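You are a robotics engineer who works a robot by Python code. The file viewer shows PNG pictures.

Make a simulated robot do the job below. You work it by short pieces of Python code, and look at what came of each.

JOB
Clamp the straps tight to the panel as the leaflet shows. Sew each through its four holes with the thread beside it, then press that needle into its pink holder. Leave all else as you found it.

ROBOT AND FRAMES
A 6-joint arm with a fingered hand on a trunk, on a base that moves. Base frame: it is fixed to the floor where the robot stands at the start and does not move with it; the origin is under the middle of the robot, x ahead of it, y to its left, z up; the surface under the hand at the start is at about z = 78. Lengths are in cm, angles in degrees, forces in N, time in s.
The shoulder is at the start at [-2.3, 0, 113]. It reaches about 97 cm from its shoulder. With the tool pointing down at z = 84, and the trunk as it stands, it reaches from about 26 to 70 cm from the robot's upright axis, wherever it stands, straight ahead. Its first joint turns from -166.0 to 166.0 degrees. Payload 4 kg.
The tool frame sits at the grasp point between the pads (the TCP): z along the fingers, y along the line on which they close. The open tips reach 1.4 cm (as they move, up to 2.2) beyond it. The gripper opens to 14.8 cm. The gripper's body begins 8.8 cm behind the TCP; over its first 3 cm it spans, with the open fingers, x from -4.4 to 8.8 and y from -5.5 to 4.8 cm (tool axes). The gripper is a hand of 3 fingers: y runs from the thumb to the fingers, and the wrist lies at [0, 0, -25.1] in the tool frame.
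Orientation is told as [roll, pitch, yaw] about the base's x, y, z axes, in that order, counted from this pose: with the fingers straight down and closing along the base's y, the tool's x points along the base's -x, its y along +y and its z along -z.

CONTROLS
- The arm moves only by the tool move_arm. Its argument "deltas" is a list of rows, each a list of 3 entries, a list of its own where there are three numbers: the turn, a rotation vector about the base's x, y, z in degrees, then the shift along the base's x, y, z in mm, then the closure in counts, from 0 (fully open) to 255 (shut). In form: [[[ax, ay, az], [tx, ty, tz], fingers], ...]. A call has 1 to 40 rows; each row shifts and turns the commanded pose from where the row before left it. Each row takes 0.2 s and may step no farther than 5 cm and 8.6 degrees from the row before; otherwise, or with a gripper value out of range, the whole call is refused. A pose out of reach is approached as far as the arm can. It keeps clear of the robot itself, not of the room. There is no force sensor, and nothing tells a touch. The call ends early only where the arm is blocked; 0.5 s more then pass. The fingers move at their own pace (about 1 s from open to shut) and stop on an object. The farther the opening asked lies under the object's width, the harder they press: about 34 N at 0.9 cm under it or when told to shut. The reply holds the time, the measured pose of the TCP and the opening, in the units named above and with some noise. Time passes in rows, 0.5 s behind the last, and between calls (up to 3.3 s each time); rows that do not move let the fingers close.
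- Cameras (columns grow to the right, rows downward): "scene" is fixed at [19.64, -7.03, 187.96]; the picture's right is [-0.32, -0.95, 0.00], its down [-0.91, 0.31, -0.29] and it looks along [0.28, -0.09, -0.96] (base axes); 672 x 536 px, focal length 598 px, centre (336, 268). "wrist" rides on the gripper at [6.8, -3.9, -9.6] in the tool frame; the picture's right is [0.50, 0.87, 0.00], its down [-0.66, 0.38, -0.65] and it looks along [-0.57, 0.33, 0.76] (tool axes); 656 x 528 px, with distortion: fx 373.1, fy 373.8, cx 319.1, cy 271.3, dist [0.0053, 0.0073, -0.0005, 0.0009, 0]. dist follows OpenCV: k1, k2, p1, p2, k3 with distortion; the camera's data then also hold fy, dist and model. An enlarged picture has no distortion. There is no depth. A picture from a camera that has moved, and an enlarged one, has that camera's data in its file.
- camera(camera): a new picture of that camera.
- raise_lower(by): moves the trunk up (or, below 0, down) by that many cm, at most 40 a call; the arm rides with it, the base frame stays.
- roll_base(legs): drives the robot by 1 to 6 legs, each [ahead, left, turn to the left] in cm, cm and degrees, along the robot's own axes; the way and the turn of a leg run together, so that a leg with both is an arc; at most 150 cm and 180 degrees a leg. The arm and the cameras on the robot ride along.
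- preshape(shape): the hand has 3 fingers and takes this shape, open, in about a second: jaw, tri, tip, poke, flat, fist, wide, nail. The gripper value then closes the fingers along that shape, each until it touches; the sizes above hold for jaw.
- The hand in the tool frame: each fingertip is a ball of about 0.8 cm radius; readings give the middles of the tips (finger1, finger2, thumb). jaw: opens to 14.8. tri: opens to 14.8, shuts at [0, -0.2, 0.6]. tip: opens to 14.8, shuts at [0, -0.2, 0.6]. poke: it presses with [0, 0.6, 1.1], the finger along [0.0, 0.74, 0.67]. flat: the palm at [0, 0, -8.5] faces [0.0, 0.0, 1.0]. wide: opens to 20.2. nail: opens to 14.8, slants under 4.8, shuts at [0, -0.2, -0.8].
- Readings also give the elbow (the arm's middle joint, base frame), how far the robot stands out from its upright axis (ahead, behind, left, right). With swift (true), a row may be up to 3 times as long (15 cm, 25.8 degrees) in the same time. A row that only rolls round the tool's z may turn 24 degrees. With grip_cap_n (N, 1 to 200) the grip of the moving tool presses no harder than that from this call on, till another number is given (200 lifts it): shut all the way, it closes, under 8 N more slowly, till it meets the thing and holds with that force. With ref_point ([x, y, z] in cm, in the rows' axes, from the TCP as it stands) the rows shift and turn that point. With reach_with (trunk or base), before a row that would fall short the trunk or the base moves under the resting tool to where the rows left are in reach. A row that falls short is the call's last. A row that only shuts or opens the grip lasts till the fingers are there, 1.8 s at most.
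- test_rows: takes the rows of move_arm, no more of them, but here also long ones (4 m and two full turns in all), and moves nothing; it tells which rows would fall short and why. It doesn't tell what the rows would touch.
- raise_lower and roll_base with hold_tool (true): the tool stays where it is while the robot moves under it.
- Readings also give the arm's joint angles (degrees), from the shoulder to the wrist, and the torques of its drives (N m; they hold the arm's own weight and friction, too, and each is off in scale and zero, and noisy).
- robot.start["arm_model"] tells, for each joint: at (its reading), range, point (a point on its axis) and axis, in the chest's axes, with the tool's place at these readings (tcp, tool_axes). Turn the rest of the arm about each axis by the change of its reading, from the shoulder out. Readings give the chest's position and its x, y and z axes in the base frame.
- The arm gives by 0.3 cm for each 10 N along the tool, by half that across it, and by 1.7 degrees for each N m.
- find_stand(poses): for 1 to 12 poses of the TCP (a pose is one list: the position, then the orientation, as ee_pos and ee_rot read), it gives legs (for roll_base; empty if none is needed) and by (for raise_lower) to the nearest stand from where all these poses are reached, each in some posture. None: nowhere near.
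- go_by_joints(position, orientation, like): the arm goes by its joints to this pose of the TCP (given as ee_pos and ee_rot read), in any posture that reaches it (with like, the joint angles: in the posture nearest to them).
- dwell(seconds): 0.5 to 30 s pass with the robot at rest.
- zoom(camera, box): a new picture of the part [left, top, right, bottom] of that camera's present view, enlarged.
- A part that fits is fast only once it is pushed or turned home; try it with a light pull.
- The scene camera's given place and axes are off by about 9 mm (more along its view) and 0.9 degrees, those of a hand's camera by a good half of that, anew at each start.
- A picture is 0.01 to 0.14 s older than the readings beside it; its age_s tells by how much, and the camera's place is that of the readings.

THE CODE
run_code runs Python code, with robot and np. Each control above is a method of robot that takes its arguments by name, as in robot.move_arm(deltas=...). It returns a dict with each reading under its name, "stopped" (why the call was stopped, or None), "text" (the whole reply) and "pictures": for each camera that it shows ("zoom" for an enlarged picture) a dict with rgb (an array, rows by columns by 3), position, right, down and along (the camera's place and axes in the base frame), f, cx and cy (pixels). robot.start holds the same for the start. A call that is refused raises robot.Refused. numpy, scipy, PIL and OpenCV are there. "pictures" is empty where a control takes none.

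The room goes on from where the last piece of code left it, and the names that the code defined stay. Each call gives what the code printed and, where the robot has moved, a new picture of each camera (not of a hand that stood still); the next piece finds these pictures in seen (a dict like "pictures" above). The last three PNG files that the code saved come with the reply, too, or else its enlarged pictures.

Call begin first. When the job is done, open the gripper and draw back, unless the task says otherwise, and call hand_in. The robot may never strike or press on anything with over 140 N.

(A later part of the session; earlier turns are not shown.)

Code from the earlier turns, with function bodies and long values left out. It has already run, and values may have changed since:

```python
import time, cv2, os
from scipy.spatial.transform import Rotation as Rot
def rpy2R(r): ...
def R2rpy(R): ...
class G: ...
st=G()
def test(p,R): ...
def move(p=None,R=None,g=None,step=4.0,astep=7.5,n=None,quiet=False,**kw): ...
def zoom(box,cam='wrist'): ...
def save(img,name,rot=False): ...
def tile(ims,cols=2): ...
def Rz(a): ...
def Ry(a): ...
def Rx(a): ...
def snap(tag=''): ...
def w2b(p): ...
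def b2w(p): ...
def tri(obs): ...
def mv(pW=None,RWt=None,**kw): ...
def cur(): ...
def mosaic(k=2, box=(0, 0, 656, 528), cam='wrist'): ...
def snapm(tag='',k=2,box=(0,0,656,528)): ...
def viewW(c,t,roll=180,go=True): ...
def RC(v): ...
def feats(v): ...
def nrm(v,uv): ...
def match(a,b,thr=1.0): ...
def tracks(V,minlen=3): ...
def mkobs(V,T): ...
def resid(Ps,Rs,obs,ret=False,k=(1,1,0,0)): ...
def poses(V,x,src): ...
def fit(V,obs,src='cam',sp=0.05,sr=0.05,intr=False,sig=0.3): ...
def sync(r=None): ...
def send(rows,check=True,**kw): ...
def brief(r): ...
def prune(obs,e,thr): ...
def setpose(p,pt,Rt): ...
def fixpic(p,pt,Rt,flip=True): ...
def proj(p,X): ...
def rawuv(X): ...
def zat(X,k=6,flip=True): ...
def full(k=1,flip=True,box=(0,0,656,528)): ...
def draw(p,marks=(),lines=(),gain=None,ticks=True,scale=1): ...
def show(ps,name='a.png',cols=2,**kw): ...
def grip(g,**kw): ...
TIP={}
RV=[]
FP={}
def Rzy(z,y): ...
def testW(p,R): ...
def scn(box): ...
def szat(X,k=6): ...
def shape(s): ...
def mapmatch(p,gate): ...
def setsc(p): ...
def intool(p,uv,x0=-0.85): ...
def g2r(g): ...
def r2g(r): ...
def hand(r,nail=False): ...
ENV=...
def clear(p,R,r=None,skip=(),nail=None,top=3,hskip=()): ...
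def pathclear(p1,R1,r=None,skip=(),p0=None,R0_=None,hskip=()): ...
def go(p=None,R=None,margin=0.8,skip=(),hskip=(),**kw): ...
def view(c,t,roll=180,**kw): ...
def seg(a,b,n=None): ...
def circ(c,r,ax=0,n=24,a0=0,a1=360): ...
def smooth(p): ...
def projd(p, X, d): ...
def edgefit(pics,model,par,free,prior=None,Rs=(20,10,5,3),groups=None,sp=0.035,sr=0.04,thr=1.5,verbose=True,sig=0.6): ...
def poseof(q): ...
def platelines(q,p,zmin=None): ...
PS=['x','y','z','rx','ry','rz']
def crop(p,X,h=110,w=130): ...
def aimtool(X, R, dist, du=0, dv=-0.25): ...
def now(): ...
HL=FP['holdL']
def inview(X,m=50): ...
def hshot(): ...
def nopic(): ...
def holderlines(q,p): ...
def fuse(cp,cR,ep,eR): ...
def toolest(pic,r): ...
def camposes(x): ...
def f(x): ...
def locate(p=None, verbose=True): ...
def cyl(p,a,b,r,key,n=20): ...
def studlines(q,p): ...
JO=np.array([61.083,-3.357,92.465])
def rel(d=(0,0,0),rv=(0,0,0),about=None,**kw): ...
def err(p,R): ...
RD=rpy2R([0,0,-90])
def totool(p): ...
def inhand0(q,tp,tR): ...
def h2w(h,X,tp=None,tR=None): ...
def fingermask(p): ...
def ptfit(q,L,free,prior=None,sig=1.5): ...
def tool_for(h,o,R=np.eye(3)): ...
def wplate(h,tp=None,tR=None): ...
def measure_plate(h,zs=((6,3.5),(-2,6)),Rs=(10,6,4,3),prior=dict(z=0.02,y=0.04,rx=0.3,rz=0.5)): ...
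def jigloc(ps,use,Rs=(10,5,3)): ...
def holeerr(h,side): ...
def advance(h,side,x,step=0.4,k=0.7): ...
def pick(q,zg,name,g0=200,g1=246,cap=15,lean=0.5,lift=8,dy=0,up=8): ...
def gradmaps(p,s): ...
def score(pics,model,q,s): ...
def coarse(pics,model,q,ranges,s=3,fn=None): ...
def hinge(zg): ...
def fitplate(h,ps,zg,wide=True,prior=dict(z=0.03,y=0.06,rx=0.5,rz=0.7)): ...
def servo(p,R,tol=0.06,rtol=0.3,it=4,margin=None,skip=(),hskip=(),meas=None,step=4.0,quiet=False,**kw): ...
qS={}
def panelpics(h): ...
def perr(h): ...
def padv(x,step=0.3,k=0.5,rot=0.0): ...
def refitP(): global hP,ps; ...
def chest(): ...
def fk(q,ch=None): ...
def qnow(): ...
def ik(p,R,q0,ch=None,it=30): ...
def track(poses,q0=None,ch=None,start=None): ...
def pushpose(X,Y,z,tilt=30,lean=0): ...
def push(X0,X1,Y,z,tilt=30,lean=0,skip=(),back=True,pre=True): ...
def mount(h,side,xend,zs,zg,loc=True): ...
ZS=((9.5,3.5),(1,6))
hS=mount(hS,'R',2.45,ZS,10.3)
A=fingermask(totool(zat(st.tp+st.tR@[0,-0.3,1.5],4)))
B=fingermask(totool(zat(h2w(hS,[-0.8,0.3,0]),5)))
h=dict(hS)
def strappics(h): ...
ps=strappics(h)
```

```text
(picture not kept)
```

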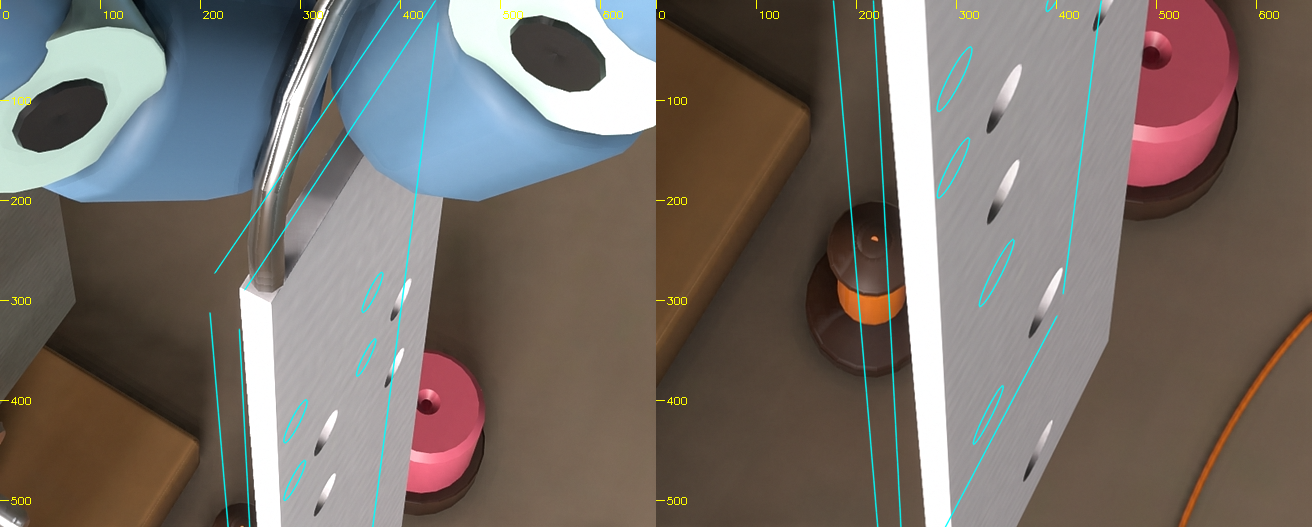

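```python
A,B=ps
L=[(A,[0,1.9,11.5],(272,299)),(A,[.3,1.9,11.5],(240,288)),(A,[0,.9,6.8],(326,433)),(A,[0,-.9,6.8],(401,299)),(A,[0,.9,5],(325,494)),(A,[0,-.9,5],(394,367)),(B,[0,.9,6.8],(348,98)),(B,[0,.9,5],(347,192)),(B,[0,0,0],(389,302)),(B,[0,0,-5],(382,451)),(B,[0,-1.9,-6.5],(453,341))]
h=ptfit(h,L,PS); h=edgefit(ps,platelines,h,PS,Rs=(4,3)); hS=h
# brown and red plates in the rack
qB={};qR={}
for i,(yb,yr) in enumerate(((27.53,40.1),(21.22,33.8))):
    pics=RV
    q=dict(id='B%d'%i,x=50.15,y=yb,z=85.5,rx=0,ry=1,rz=0,w=4.0,top=1.7,bot=-6.7,t=0.7,rs=0.35,zlo=-4)
    q=coarse(pics,platelines,q,dict(x=np.arange(-.3,.31,.1),z=np.arange(-.3,.31,.1),top=[-.2,0,.2]),1.5)
    qB[i]=edgefit(pics,platelines,q,PS+['w','top','t'],groups=[0,1,2],Rs=(3,2))
save(tile([draw(crop(p,[50,27,84],130,150),lines=platelines(qB[0],p)+platelines(qB[1],p),scale=1.6,ticks=False,gain=1.3) for p in RV],3),'a.png')
```

```text
x=-0.840(0.014) y=0.091(0.032) z=-13.607(0.103) rx=0.450(0.070) ry=1.532(0.088) rz=1.084(0.371) [-1.  3. -1. -2.  2. -0. -0. -0.  2.  1.  1.  0. -1. -2. -0. -2.  0.  0.  0.  1. -2. -0.]
x=-0.844(0.005) y=0.115(0.011) z=-13.526(0.036) rx=0.314(0.039) ry=1.411(0.020) rz=1.124(0.075) | n [156, 196] med [1.4, 0.5]
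x=50.225(0.031) y=27.497(0.030) z=85.132(0.093) rx=-0.131(0.179) ry=-0.001(0.159) rz=-0.267(0.140) w=3.987(0.015) top=1.832(0.047) t=0.747(0.008) | n [194, 192, 193] med [0.3, 0.3, 0.3]
x=50.226(0.032) y=21.127(0.037) z=85.160(0.092) rx=0.326(0.206) ry=0.876(0.194) rz=0.333(0.155) w=4.034(0.016) top=1.765(0.045) t=0.745(0.009) | n [154, 194, 184] med [0.4, 0.3, 0.5]
at 785 s; pictures: a.png
```

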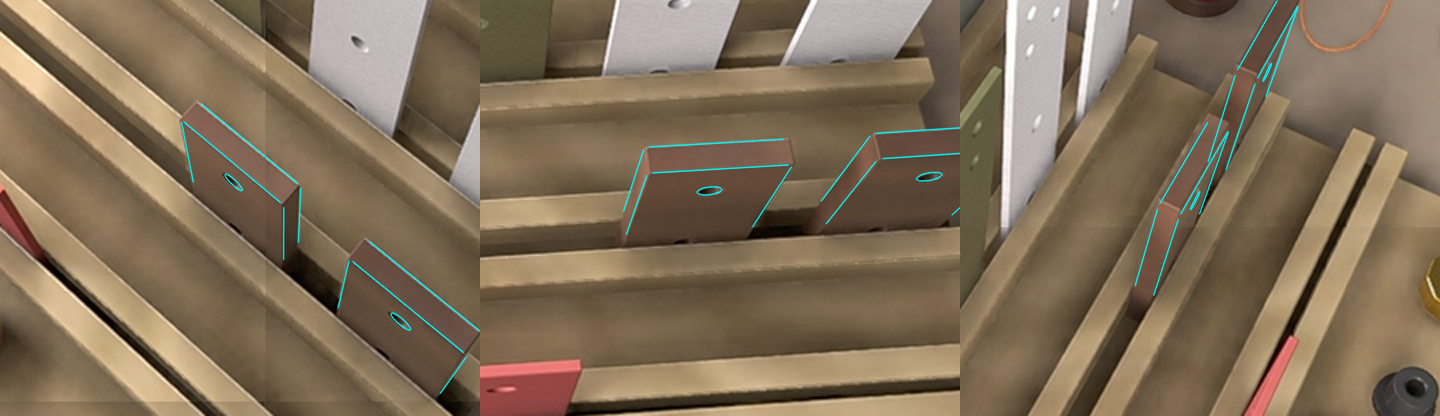

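```python
nopic()
go([52,10,112],step=2); go([52,37,112],step=2); now()
ps=strappics(hS); hS=fitplate(hS,ps,14,wide=False,prior=dict(z=0.1,y=0.1))
foot=lambda h:h2w(h,[0.15,0,-6.5])
print(foot(hS)); rel(np.array([50.6,37,84])-foot(hS),step=1.5); now(); rel(np.array([50.6,37,81.3])-foot(hS),step=1); now()
ps=strappics(hS); hS=fitplate(hS,ps,14,wide=False,prior=dict(z=0.1,y=0.1)); print(foot(hS))
B=zat(foot(hS),6); sl=[seg([x,33,80.7],[x,41,80.7]) for x in(50.18,51.02)]
save(draw(B,lines=platelines(wplate(hS),B)+sl),'a.png')
```

```text
t 791.4 W [ 52.2    9.92 111.44] [ -2.1  -0.6 -89.5] w 0.41 J [-3, 8, 101, -1, 66, 5]
t 794.9 W [ 52.18  36.98 111.84] [ -2.1  -0.6 -89.6] w 0.41 J [-34, 22, 80, -3, 74, 36]
x=-0.819(0.005) y=0.058(0.010) z=-13.470(0.038) rx=0.048(0.039) ry=1.216(0.021) rz=0.812(0.069) | n [80, 192] med [1.3, 0.3]
[50.642 36.829 91.895]
x=-0.899(0.004) y=0.109(0.010) z=-13.401(0.036) rx=0.190(0.038) ry=1.512(0.020) rz=0.808(0.068) | n [61, 190] med [0.9, 0.3]
[50.335 37.056 81.457]
at 807 s; pictures: scene, wrist, z.png, a.png
```

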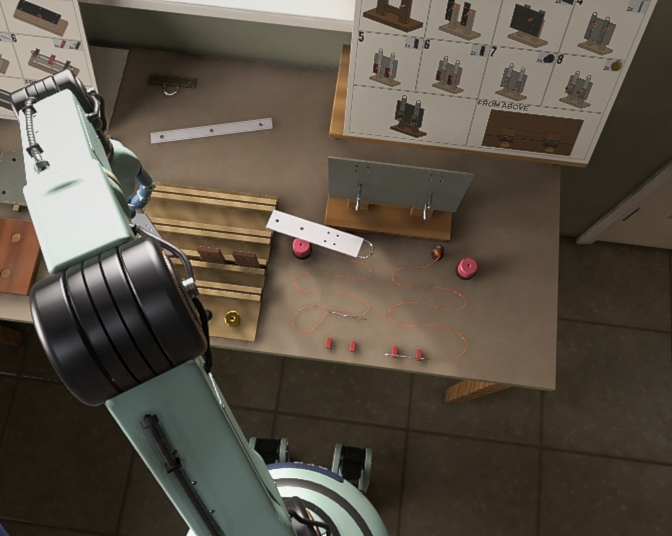

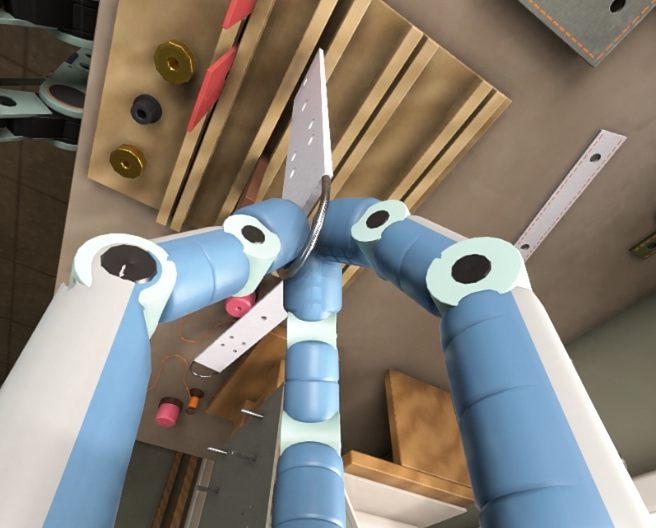

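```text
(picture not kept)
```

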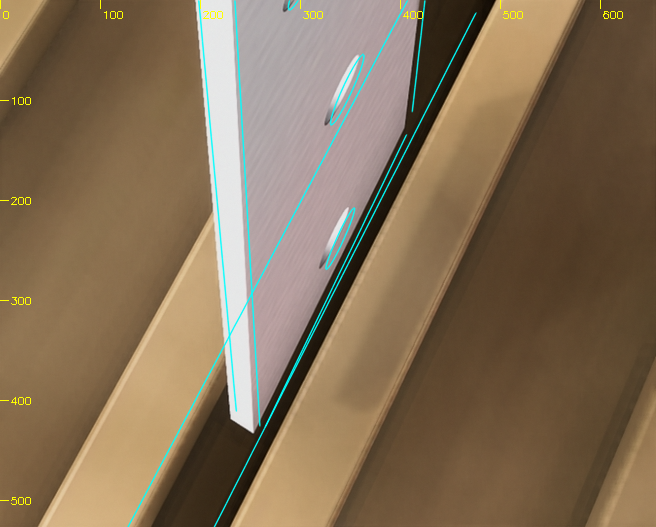

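```python
nopic()
rel([0.12,0,-1.4],step=0.3); now(); print(foot(hS)); rel([0,0,78.85-foot(hS)[2]],step=0.3); now(); f0=foot(hS); print(f0)
ps=strappics(hS); hS=fitplate(hS,ps,14,wide=False,prior=dict(z=0.3,y=0.1)); print(foot(hS))
rel([-0.2,0,0],[0,15,0],about=f0,n=12); now()
B=zat(f0+[0,0,4],4)
grip(195); robot.dwell(seconds=1); now(); C=zat(f0+[2,0,10],2)
show([B,C],'a.png')
```

```text
[50.522 37.074 79.864]
[50.571 37.242 78.917]
x=-0.829(0.004) y=-0.200(0.010) z=-13.593(0.032) rx=0.508(0.033) ry=0.976(0.017) rz=-1.884(0.056) | n [163, 193] med [0.3, 0.2]
[50.699 36.968 78.723]
at 824 s; pictures: scene, wrist, z.png, a.png
```

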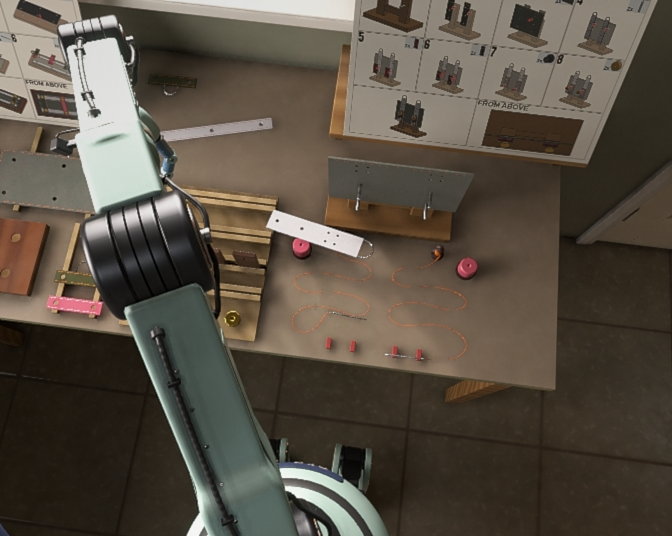

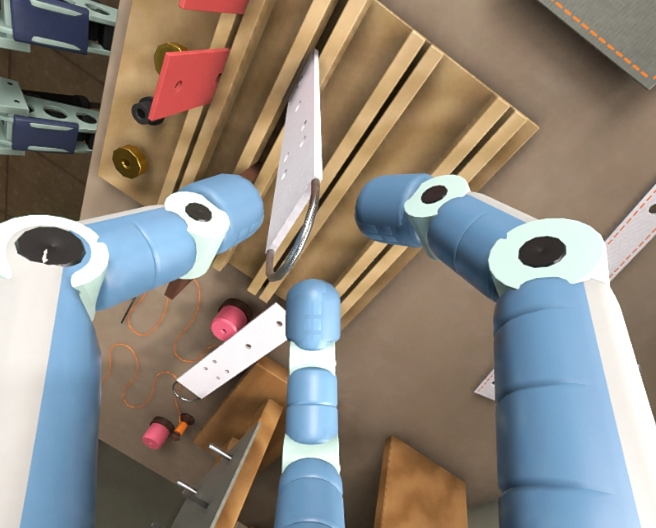

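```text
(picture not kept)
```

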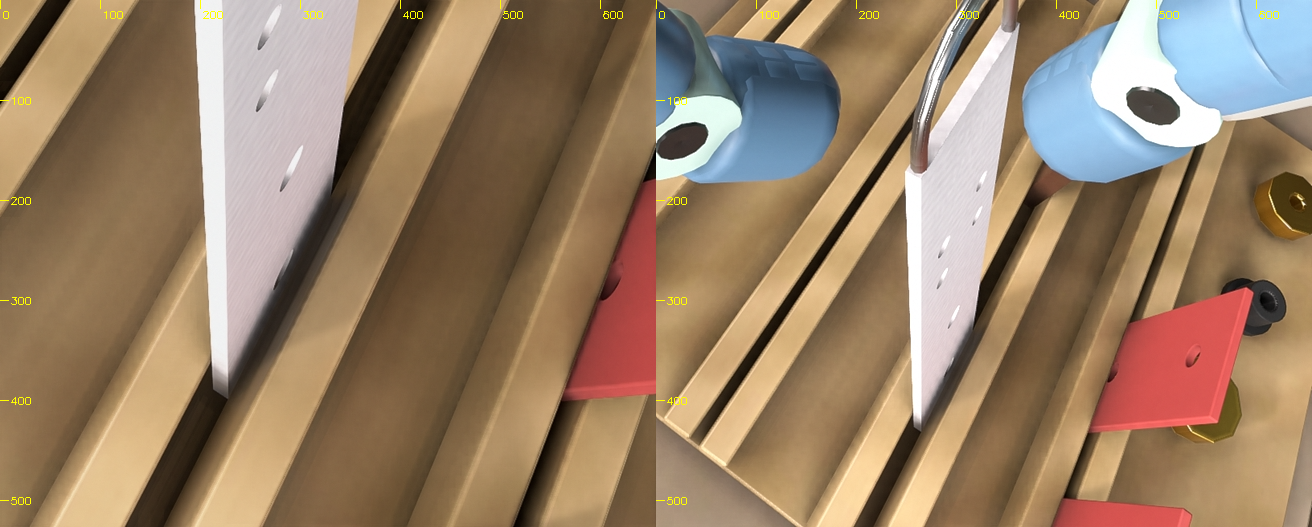

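```python
nopic()
ps=strappics(hS); h=coarse(ps,platelines,hS,dict(x=np.arange(-1,0.5,0.05),ry=np.arange(-4,3,0.4),rz=[-2,0,2]),3,hinge(0))
h=fitplate(h,ps,0,wide=False,prior=dict(z=0.1,y=0.1)); q=wplate(h); print({k:round(q[k],2) for k in PS},foot(h))
o,R=poseof(q); gp=o+R@[0.15,0,9.5]; RG=Ry(q['ry']+1.5)@RD; PG=gp-RG@[0,-0.25,0.58]; print(PG,clear(PG,RG))
servo(PG-RG[:,2]*3.5,RG,tol=0.15,it=2); servo(PG,RG,tol=0.1,it=3,step=1)
r=grip(255,grip_cap_n=15); now(); print(r['grip_width'],st.tips.tolist()); hS=inhand0(q,st.tp,st.tR)
rel(-st.tR[:,2]*2.6,step=0.5); now(); rel([0,0,5],[0,-8,0],step=1); now(); print(st.last['grip_width'],st.tips.tolist())
ps=strappics(hS); hS=fitplate(hS,ps,9.5)
save(tile([draw(p,lines=platelines(hS,p),gain=1.0) for p in ps]),'a.png')
```

```text
x=-1.530(0.006) y=-0.305(0.031) z=-13.558(0.064) rx=-1.398(0.179) ry=-3.432(0.015) rz=1.420(0.059) | n [81, 169] med [0.8, 1.0]
{'x': np.float64(51.72), 'y': np.float64(36.8), 'z': np.float64(85.1), 'rx': np.float64(-1.45), 'ry': np.float64(13.68), 'rz': np.float64(1.98)} [50.335 36.584 78.748]
[54.496 37.12  94.783] [(7.04, 'leaf2', 'wrist'), (8.94, 'B1', 'f2tip'), (9.15, 'R1', 'thtip')]
servo 2 at [55.4  37.06 98.15] err [0.01 0.06 0.01] [-0.26  0.01 -0.15] w 3.52
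servo 3 at [54.71 37.06 94.86] err [-0.21  0.05 -0.08] [ 0.08 -0.02  0.24] w 3.52
0.2 [[0.59, 0.54, 0.52], [-0.51, 0.51, 0.51], [-0.05, -0.81, 0.56]]
0.21 [[0.68, 0.31, 0.47], [-0.42, 0.45, 0.41], [0.01, -0.89, 0.58]]
x=0.069(0.005) y=-0.295(0.011) z=-10.195(0.026) rx=-3.252(0.068) ry=-4.244(0.022) rz=4.003(0.084) | n [60, 99] med [0.9, 0.6]
at 847 s; pictures: scene, wrist, z.png, a.png
```

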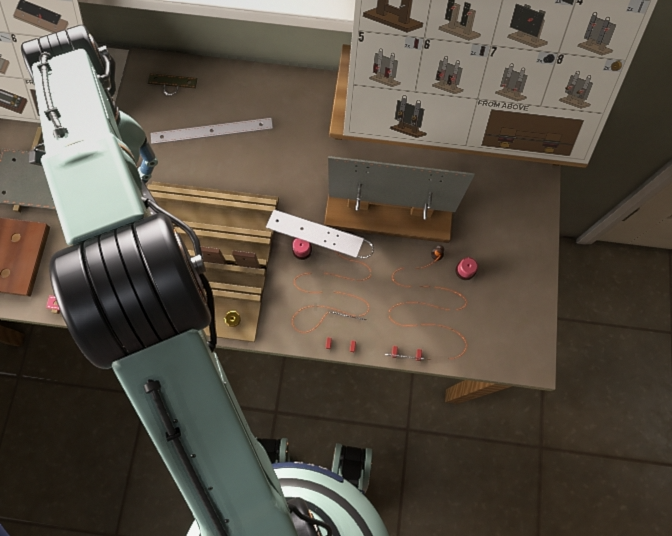

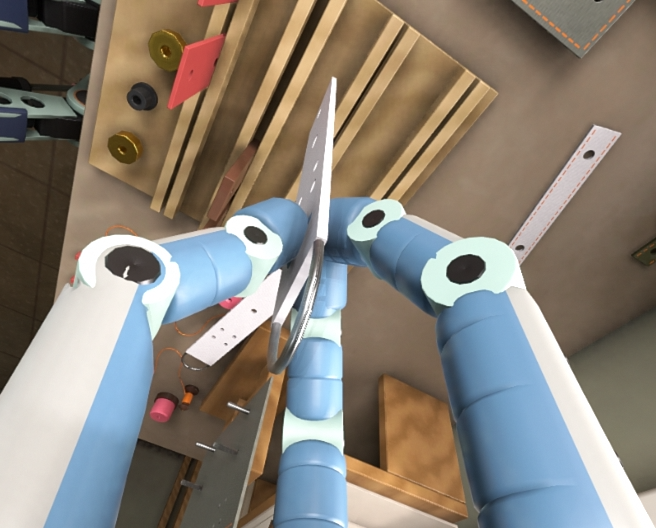

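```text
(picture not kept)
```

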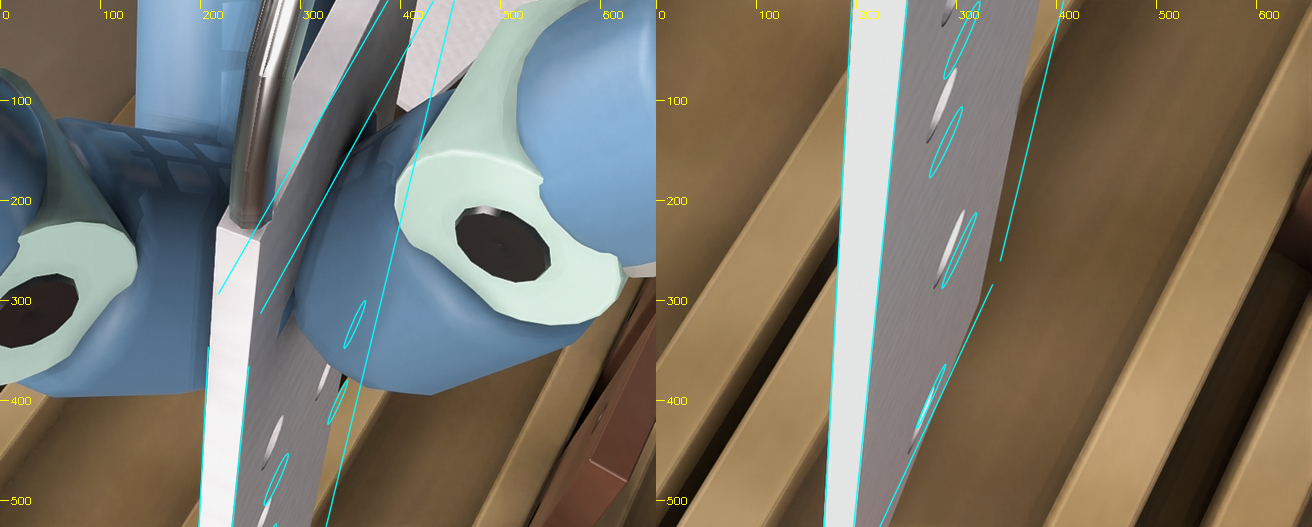

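```python
A,B=ps
L=[(A,[0,1.9,11.5],(261,241)),(A,[.3,1.9,11.5],(218,226)),(A,[0,.9,6.8],(273,443)),(B,[0,.9,5],(285,105)),(B,[0,0,0],(294,249)),(B,[0,0,-5],(268,419)),(B,[0,-1.9,-6.5],(324,298))]
h=ptfit(hS,L,PS)
for p in ps: p.pop('mask',None); p.pop('_c',None)
def fingermask(p):
    a=p['rgb'].astype(int); blue=(a[...,2]>a[...,0]+28)&(a[...,2]>a[...,1]+12)
    p['mask']=~(cv2.dilate(blue.astype(np.uint8),np.ones((11,11)))>0); return p
ps=[fingermask(p) for p in ps]; h=edgefit(ps,platelines,h,PS,Rs=(4,3))
save(tile([draw(p,lines=platelines(h,p),gain=1.0) for p in ps]),'a.png')
```

```text
x=0.091(0.020) y=-0.170(0.036) z=-9.913(0.096) rx=-1.041(0.114) ry=-3.024(0.145) rz=7.963(0.737) [-0.  1. -1. -0.  1. -0.  2.  0.  0. -1. -1.  0. -1.  1.]
x=0.128(0.006) y=-0.206(0.012) z=-10.049(0.033) rx=-0.820(0.055) ry=-3.073(0.017) rz=7.372(0.055) | n [103, 163] med [0.8, 0.4]
at 847 s; pictures: a.png
```

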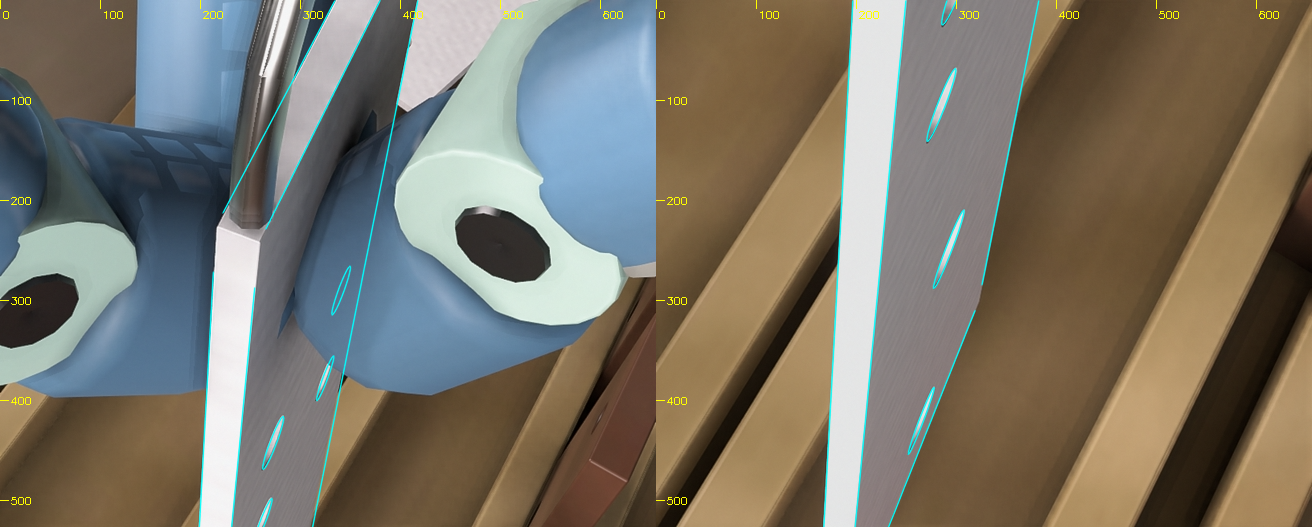

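```python
nopic(); hS=h
def remeasure(h,zg,pics=None):
    ps=(pics or strappics)(h)
    h=coarse(ps,platelines,h,dict(x=[-0.1,-0.05,0,0.05,0.1],ry=[-1,-0.5,0,0.5,1],rz=[-4,-2,0,2]),3,hinge(zg))
    h=fitplate(h,ps,zg,wide=False,prior=dict(z=0.04,y=0.08)); sc=score(ps,platelines,h,2); print('score',round(float(sc),1)); return h,ps
p0,R0_=cur(); go([p0[0],p0[1],109],step=2); 
p,R=tool_for(hS,TIP['RU']+[-1.9,0,0]); go([54,12,109],R,step=2.5); go([54,-9,109],R,step=2.5); go(p+[-2,0,1],step=2); now()
hS,ps=remeasure(hS,9.5)
p,R=tool_for(hS,TIP['RU']+[-1.7,0,0]); servo(p,R,margin=0.8,tol=0.1,rtol=0.3,step=2)
hS,ps=remeasure(hS,9.5); B=zat(TIP['RU']+[0.6,0,-2.5],5); jigloc([B],('RU','RL')); print(holeerr(hS,'R'))
save(tile([draw(p,lines=platelines(hS,p),gain=1.0) for p in ps]),'a.png')
```

```text
t 851.9 W [ 55.34  37.13 108.47] [ -7.    0.  -89.8] w 0.17 J [-31, 31, 70, 0, 78, 32]
t 854.9 W [ 54.06  11.93 108.47] [ -3.2   0.2 -97.5] w 0.17 J [-5, 13, 99, 0, 64, 14]
t 857.4 W [ 54.24  -9.13 108.58] [ -3.2   0.2 -97.5] w 0.15 J [21, 16, 94, 2, 66, -13]
t 858.8 W [ 57.69  -9.59 103.35] [ -3.2   0.1 -97.5] w 0.14 J [20, 25, 90, 2, 62, -12]
x=0.386(0.005) y=-0.522(0.010) z=-10.023(0.025) rx=-3.125(0.051) ry=-3.513(0.012) rz=10.737(0.039) | n [103, 173] med [0.3, 0.1]
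score 185.1
servo 4 at [ 59.61  -9.25 102.54] err [ 0.1  -0.07 -0.04] [-0.04 -0.2   0.26] w 0.14
x=0.384(0.005) y=-0.530(0.010) z=-10.014(0.024) rx=-3.191(0.053) ry=-3.502(0.012) rz=10.717(0.039) | n [101, 176] med [0.3, 0.1]
score 185.2
jigloc [ 0.017 -0.013  0.028] [ 0.001 -0.014 -0.006]
(array([-1.84 ,  0.07 ,  0.049]), array([-1.859,  0.067,  0.049]))
at 873 s; pictures: scene, wrist, z.png, a.png
```

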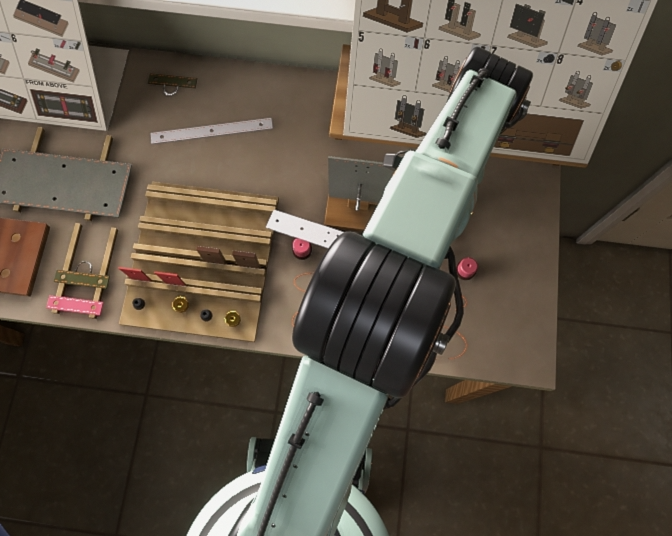

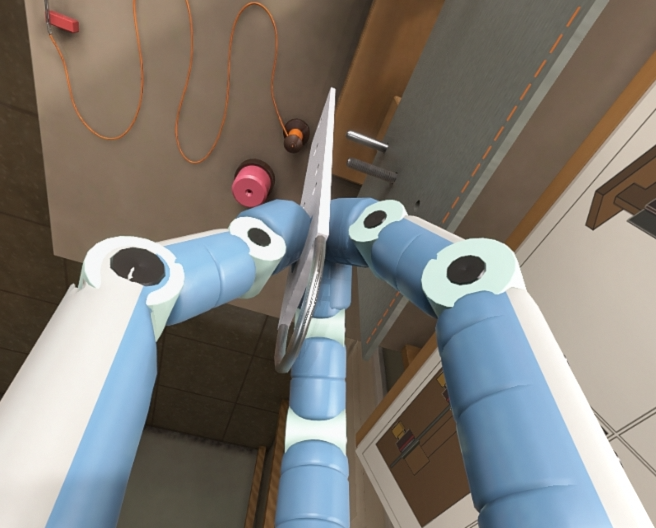

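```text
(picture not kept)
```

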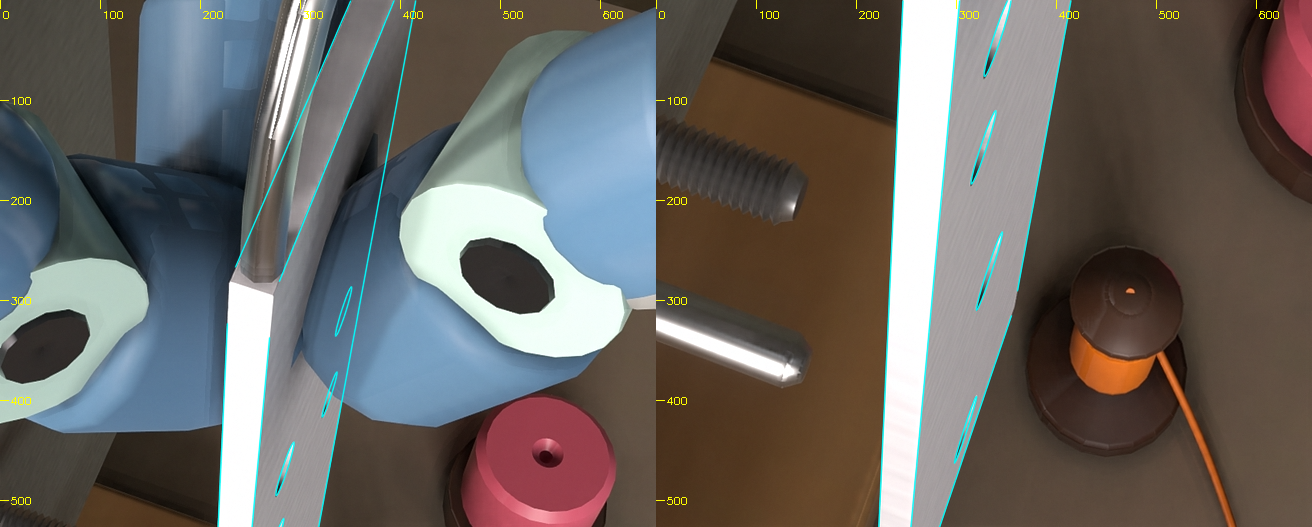

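```python
nopic()
def adv(h,side,x,step=0.1,k=0.5,rot=0,off=(0,0)):
    a,b=holeerr(h,side); m=(a+b)/2-np.r_[0,off]; rv=err(*tool_for(h,JO))[1]*rot
    rel([x-m[0],-k*m[1],-k*m[2]],rv,about=h2w(h,[0,0,-2.5]),step=step); now(); a,b=holeerr(h,side); print('holes',a.round(2),b.round(2)); return max(np.abs(a[1:]-off).max(),np.abs(b[1:]-off).max())
def enter(h,side,off=(0,0),end=0.5):
    t=h['t']; e=adv(h,side,-t-0.5,0.3,rot=0.4,off=off); e=adv(h,side,-t-0.15,rot=0.3,off=off)
    for i in range(4):
        if e>0.08: e=adv(h,side,-t-0.15,rot=0.3,off=off)
    adv(h,side,-t+0.2,off=off); adv(h,side,-t+0.45,off=off); adv(h,side,end,off=off)
enter(hS,'R')
B=zat(TIP['RU']+[0,0,-2.5],6); save(draw(B,lines=platelines(wplate(hS),B)),'a.png')
```

```text
holes [-0.84 -0.03  0.06] [-0.86 -0.04  0.06]
holes [-0.39  0.07  0.01] [-0.38  0.07  0.01]
holes [-0.09  0.01 -0.11] [-0.08  0.01 -0.11]
holes [ 0.23 -0.03 -0.05] [ 0.25 -0.03 -0.05]
holes [ 0.38 -0.01  0.08] [ 0.39 -0.02  0.08]
at 887 s; pictures: scene, wrist, z.png, a.png
```

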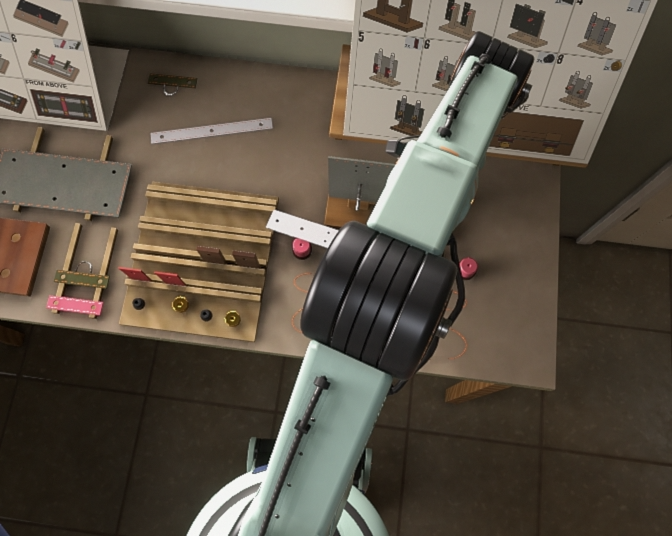

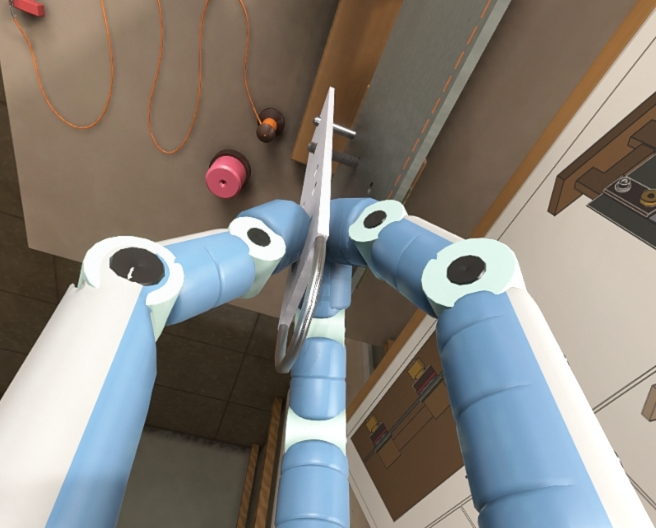

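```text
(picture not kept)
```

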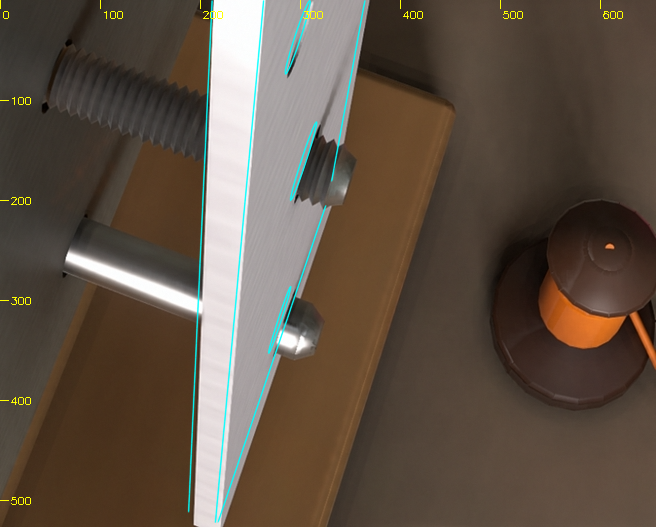

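```python
nopic()
for x in(1.1,1.8,2.4): adv(hS,'R',x,step=0.15,k=0.4)
print(st.tips.tolist())
grip(205); rel([0,0,6.5],step=1); rel([-5,0,2])
ENV['SR']=([63.0,-11.3,85.9],[63.85,-7.4,106.6])
go([50,0,112],RD,g=0)
FV=[]
for c,t in [([44,24,108],[57,8,81]),([40,6,108],[57,9,81]),([46,-12,109],[57,9,81])]:
    view(c,t,margin=1.5); FV.append([zat([57.5,y,81.3],3.3) for y in(14.5,4.5)])
show([FV[0][0],FV[0][1],FV[1][0],FV[1][1]],'a.png')
```

```text
holes [ 1.08  0.1  -0.13] [ 1.09  0.1  -0.13]
holes [1.91 0.07 0.03] [1.92 0.06 0.03]
holes [2.3  0.14 0.05] [2.32 0.14 0.05]
[[0.71, 0.5, 0.51], [-0.26, 0.6, 0.44], [0.02, -0.83, 0.63]]
t 902.7 W [ 50.12  -0.24 111.87] [  0.1  -0.2 -90.3] w 14.73 J [11, 4, 106, 1, 63, -10]
t 904.7 W [48.77 18.09 97.51] [ -1.8   2.9 -81.4] w 14.73 J [-13, 16, 116, 2, 43, 4]
t 908.0 W [46.35  6.86 97.07] [ -4.    7.  -20.4] w 14.73 J [0, 15, 118, -1, 47, -67]
t 911.2 W [49.83 -5.31 98.94] [-0.4  0.1 31.8] w 14.73 J [18, 15, 114, 3, 44, -140]
at 912 s; pictures: scene, wrist, z.png, a.png
```

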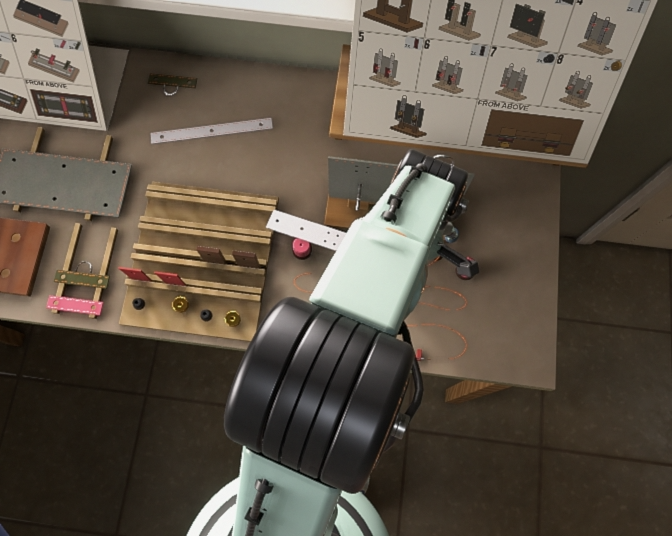

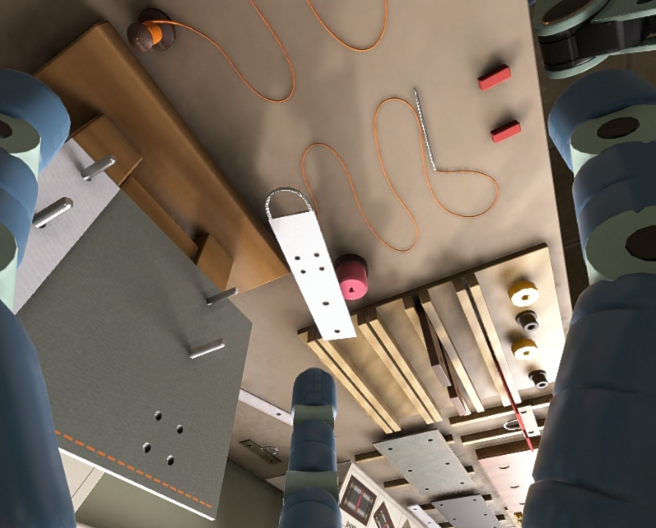

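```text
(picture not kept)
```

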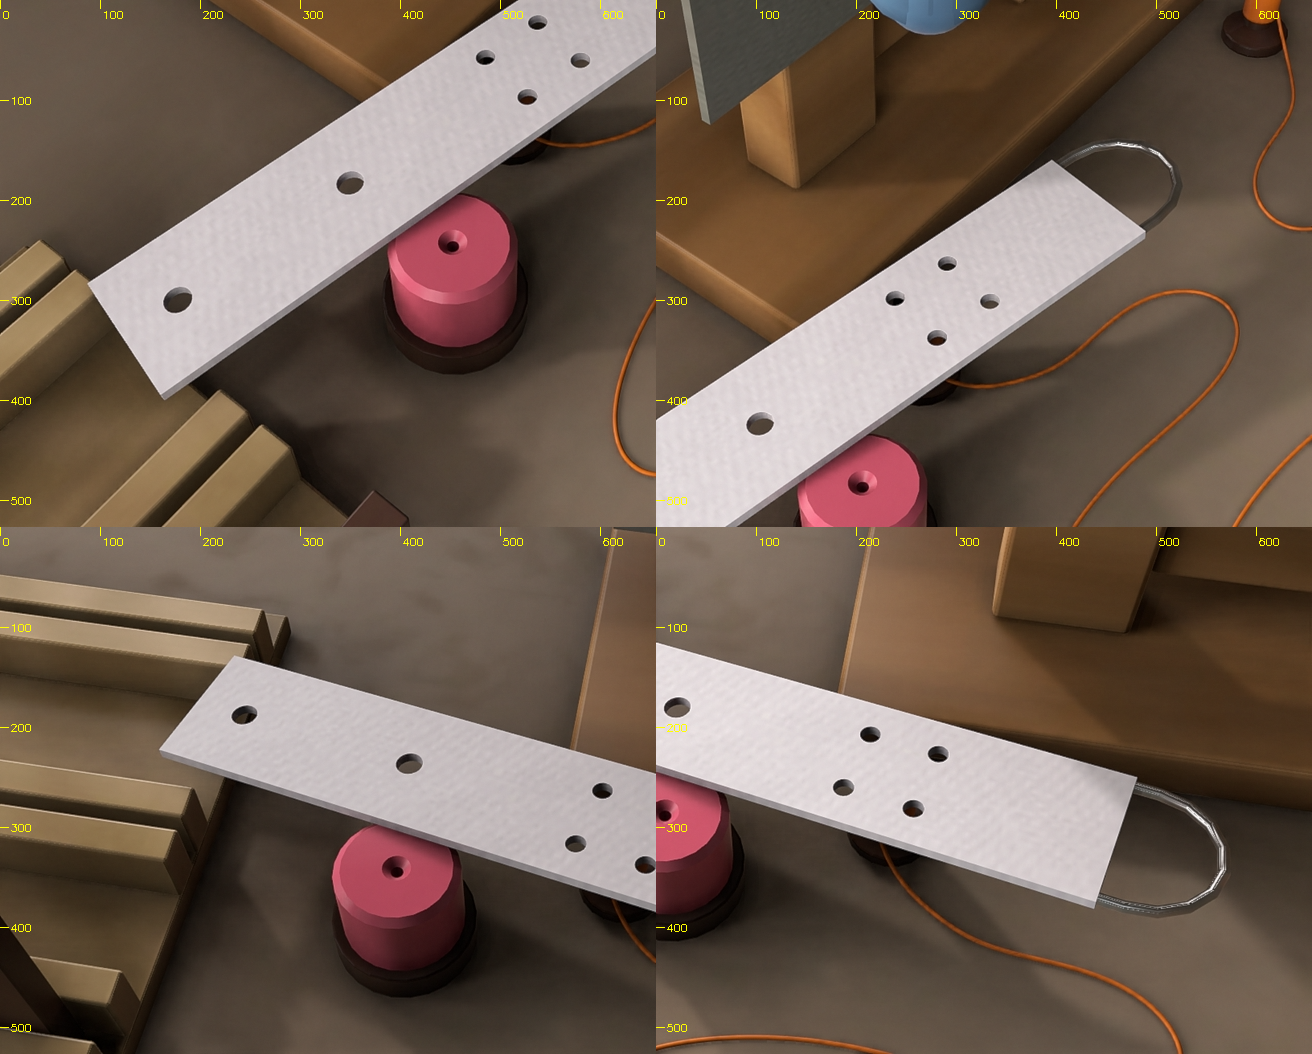

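```python
def poseof(q):
    R=Rot.from_euler('xyz',[q['rx'],q['ry'],q['rz']],degrees=True).as_matrix()
    return np.array([q['x'],q['y'],q['z']]),(q['Rb']@R if 'Rb' in q else R)
q=dict(qS[1],id='f',x=58.5,y=13,z=81.7,rx=0,ry=0,rz=0,Rb=np.array([[0,0,-1.],[1,0,0],[0,-1,0]]).T); q.pop('zlo'); q.update(w=3.8,top=11.5)
a,b,c=FV[0][0],FV[1][0],FV[1][1]
L=[(a,[0,0,-5],(178,300)),(a,[0,0,0],(350,183)),(a,[0,.9,5],(485,58)),(a,[0,-.9,6.8],(580,61)),(a,[0,1.9,-6.5],(89,285)),(a,[0,-1.9,-6.5],(162,394)),(b,[0,0,-5],(244,188)),(b,[0,0,0],(409,236)),(c,[0,.9,5],(214,207)),(c,[0,-.9,6.8],(257,281)),(c,[0,1.9,11.5],(480,250)),(c,[0,-1.9,11.5],(439,375))]
q=ptfit(q,L,PS); qF=edgefit([p for v in FV for p in v],platelines,q,PS,groups=[0,0,1,1,2,2],Rs=(6,4,3))
o,R=poseof(qF); print(R)
for X in([0,1.9,-6.5],[0,-1.9,-6.5],[0,1.9,11.5],[0,-1.9,11.5],[0,0,2.5]): print(X,o+R@X)
print(R.T@(HL-o),R.T@(FP['spoolL']-o)); nopic()
```

```text
x=58.516(0.025) y=12.540(0.012) z=81.527(0.039) rx=13.503(0.274) ry=-3.984(0.400) rz=-4.756(0.805) [-0.  1.  0.  0.  0.  0.  0. -0. -2. -0. -1.  2.  0. -0.  0.  0.  0.  0.  0.  0.  1.  1.  1. -1.]
x=58.522(0.024) y=12.549(0.025) z=81.539(0.024) rx=13.558(0.039) ry=-4.261(0.050) rz=-4.146(0.085) | n [267, 236, 229, 249, 278, 266] med [0.1, 0.1, 0.2, 0.2, 0.3, 0.3]
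[[-0.072  0.971 -0.229]
 [-0.074 -0.234 -0.969]
 [-0.995 -0.053  0.089]]
[0, 1.9, -6.5] [61.853 18.406 80.86 ]
[0, -1.9, -6.5] [58.164 19.295 81.061]
[0, 1.9, 11.5] [57.738  0.956 82.462]
[0, -1.9, 11.5] [54.049  1.845 82.663]
[0, 0, 2.5] [57.951 10.126 81.762]
[ 0.504 -2.854  1.137] [0.969 0.953 5.959]
at 912 s; pictures: z.png
```

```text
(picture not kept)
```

```python
nopic()
ENV['holdL']=([53.9,10.5,78],[57.05,13.65,81.35]); ENV['rails']=([44,18.1,78],[64.6,43.1,80.6]); del ENV['S2f']
o,R=poseof(qF); RG=np.array([-R[:,2],R[:,1],R[:,0]]).T; print(np.linalg.det(RG),R2rpy(RG))
PG=o+R@[0.17,0,-1.7]-RG@[0,-0.92,0.6]; g0=r2g(4.1); print(PG,g0,clear(PG,RG,4.1,top=4))
go([50,8,104],rpy2R([0,0,-30])); go([54,14,98],RG,g=g0); go(PG-RG[:,2]*5)
servo(PG-RG[:,2]*1.8,RG,tol=0.1,it=3,step=1.5); print(st.tips.tolist())
A=full(1); B=zat(o+R@[0,0,-1.7],2.2)
tipsW=st.tp+st.tips@st.tR.T; print((tipsW-o)@R)
save(tile([draw(p,lines=platelines(qF,p),marks=list(tipsW+RG[:,2]*1.8)) for p in(A,B)]),'a.png')
```

```text
1.0000000000000002 [  -3.045   -5.105 -103.268]
[59.835 14.014 81.767] 138 [(0.32, 'rails', 'f12'), (0.48, 'holdL', 'thtip'), (1.01, 'PJ', 'f21'), (1.37, 'jigbase', 'f2tip')]
t 917.9 W [ 50.27   8.12 103.51] [ -0.1  -0.3 -30.3] w 14.73 J [-1, 9, 114, 0, 50, -57]
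t 920.5 W [54.06 13.86 97.59] [  -3.    -5.4 -103.7] w 6.77 J [-9, 23, 104, -6, 52, 29]
Traceback (most recent call last):
  File "code78", line 6, in <module>
    go([50,8,104],rpy2R([0,0,-30])); go([54,14,98],RG,g=g0); go(PG-RG[:,2]*5)
                                                             ~~^^^^^^^^^^^^^^
  File "code30", line 48, in go
    if c[0]<margin: raise RuntimeError('clearance %s'%(c,))
                    ^^^^^^^^^^^^^^^^^^^^^^^^^^^^^^^^^^^^^^^
RuntimeError: clearance (0.76, 'PJ', 'f21')
at 921 s; pictures: scene, wrist, z.png
```

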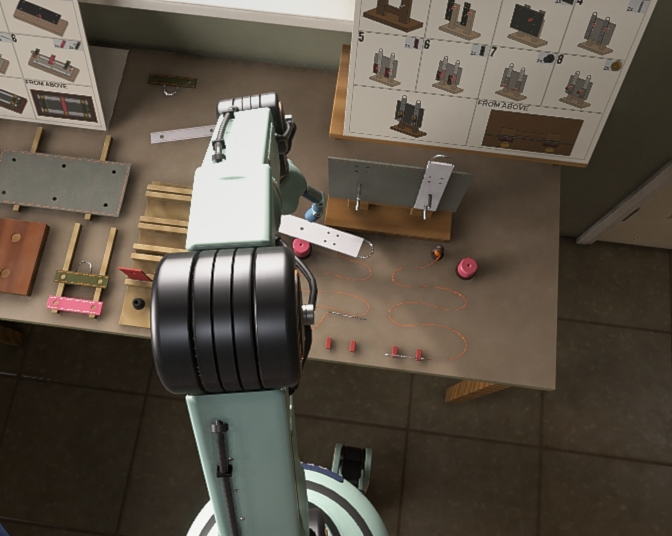

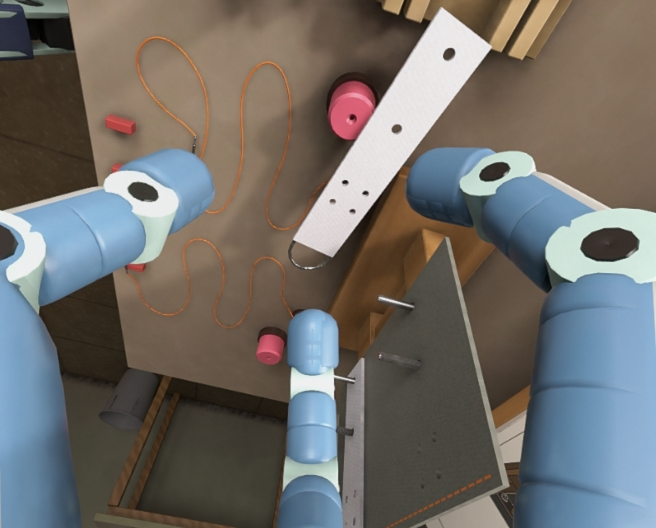

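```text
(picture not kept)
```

```python
nopic()
go(PG+[0,0.3,14]); go(PG+[0,0.2,5],margin=0.5,step=2)
servo(PG-RG[:,2]*1.8,RG,tol=0.1,it=3,step=1.5); print(st.tips.tolist())
B=zat(o+R@[0,0,-1.7],1.8)
tipsW=st.tp+st.tips@st.tR.T; print((tipsW-o)@R)
save(tile([draw(p,lines=platelines(qF,p),marks=list(tipsW+RG[:,2]*1.8)) for p in(B,)],1),'a.png')
```

```text
t 924.9 W [59.8  14.5  95.26] [  -3.1   -5.3 -103.6] w 6.8 J [-9, 32, 91, -6, 55, 28]
t 926.5 W [59.87 13.95 86.28] [  -3.    -5.5 -103.6] w 6.8 J [-8, 41, 92, -7, 45, 29]
servo 3 at [60.09 14.1  83.53] err [-0.12  0.05  0.02] [-0.24  0.   -0.22] w 6.8
[[3.54, 2.08, 0.62], [-3.62, 2.16, 0.58], [-0.06, -4.22, 0.58]]
[[-1.605  3.114 -5.236]
 [-1.617  3.224  1.923]
 [-1.634 -3.171 -1.61 ]]
at 931 s; pictures: scene, wrist, z.png, a.png
```

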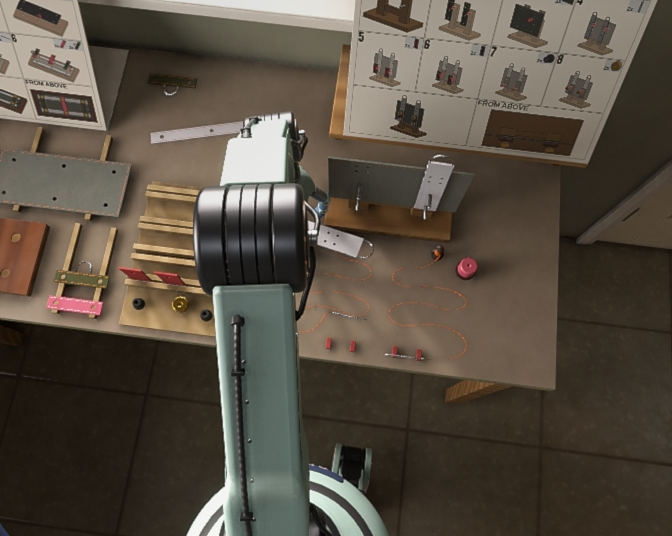

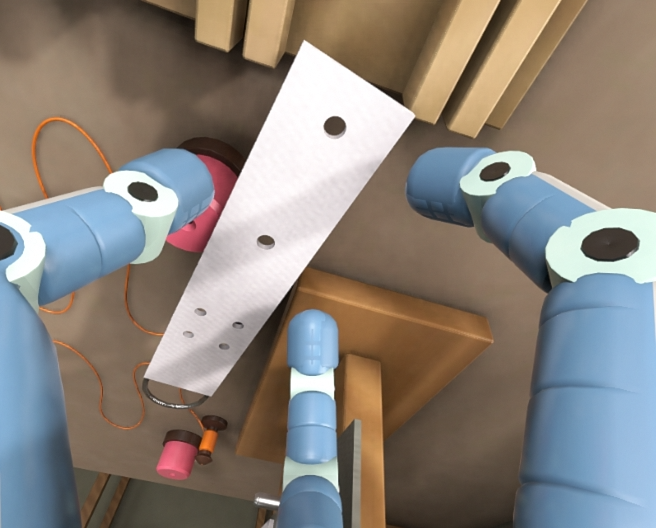

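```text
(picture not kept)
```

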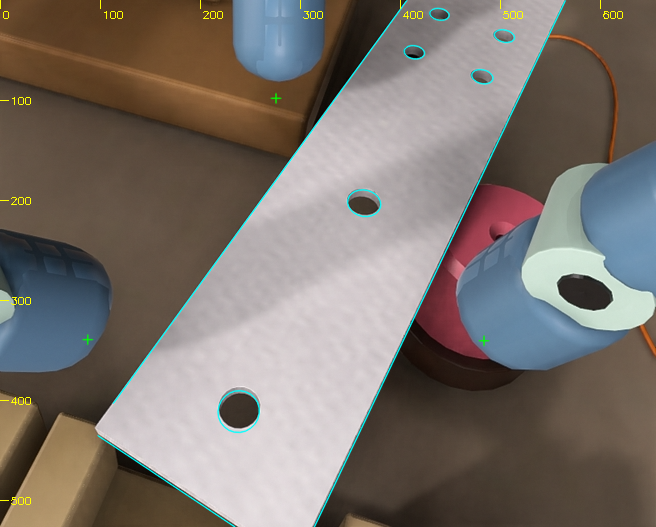

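```python
nopic()
servo(PG,RG,tol=0.09,it=2,step=0.4); print(((st.tp+st.tips@st.tR.T)-o)@R)
r=grip(175,grip_cap_n=7); robot.dwell(seconds=1); now(); print(st.last['grip_width'],((st.tp+st.tips@st.tR.T)-o)@R)
def inhand(q,tp,tR):
    o,R=poseof(q); Q=RD@tR.T; h=dict(q); o=Q@(o-tp); h.update(x=o[0],y=o[1],z=o[2],rx=0,ry=0,rz=0,Rb=Q@R,id='h%f'%time.time()); h.pop('zlo',None); return h
hF=inhand(qF,st.tp,st.tR)
rel([0,0,1.2],step=0.3); now(); print(st.last['grip_width'],st.tips.tolist())
ps=[fingermask(totool(zat(h2w(hF,[0,0,z]),k))) for z,k in((-3,2.6),(4.5,3.5))]
save(tile([draw(p,lines=platelines(hF,p)) for p in ps]),'a.png')
```

```text
servo 2 at [59.77 14.12 81.81] err [ 0.07 -0.11 -0.04] [0.19 0.02 0.18] w 6.8
[[ 0.155  2.92  -5.319]
 [ 0.094  2.977  1.841]
 [ 0.11  -3.391 -1.74 ]]
5.0 [[-0.107  2.454 -4.191]
 [-0.061  2.418  0.579]
 [ 0.149 -2.554 -1.817]]
5.0 [[2.41, 1.62, 0.37], [-2.36, 1.6, 0.43], [0.02, -3.38, 0.63]]
at 944 s; pictures: scene, wrist, z.png, a.png
```

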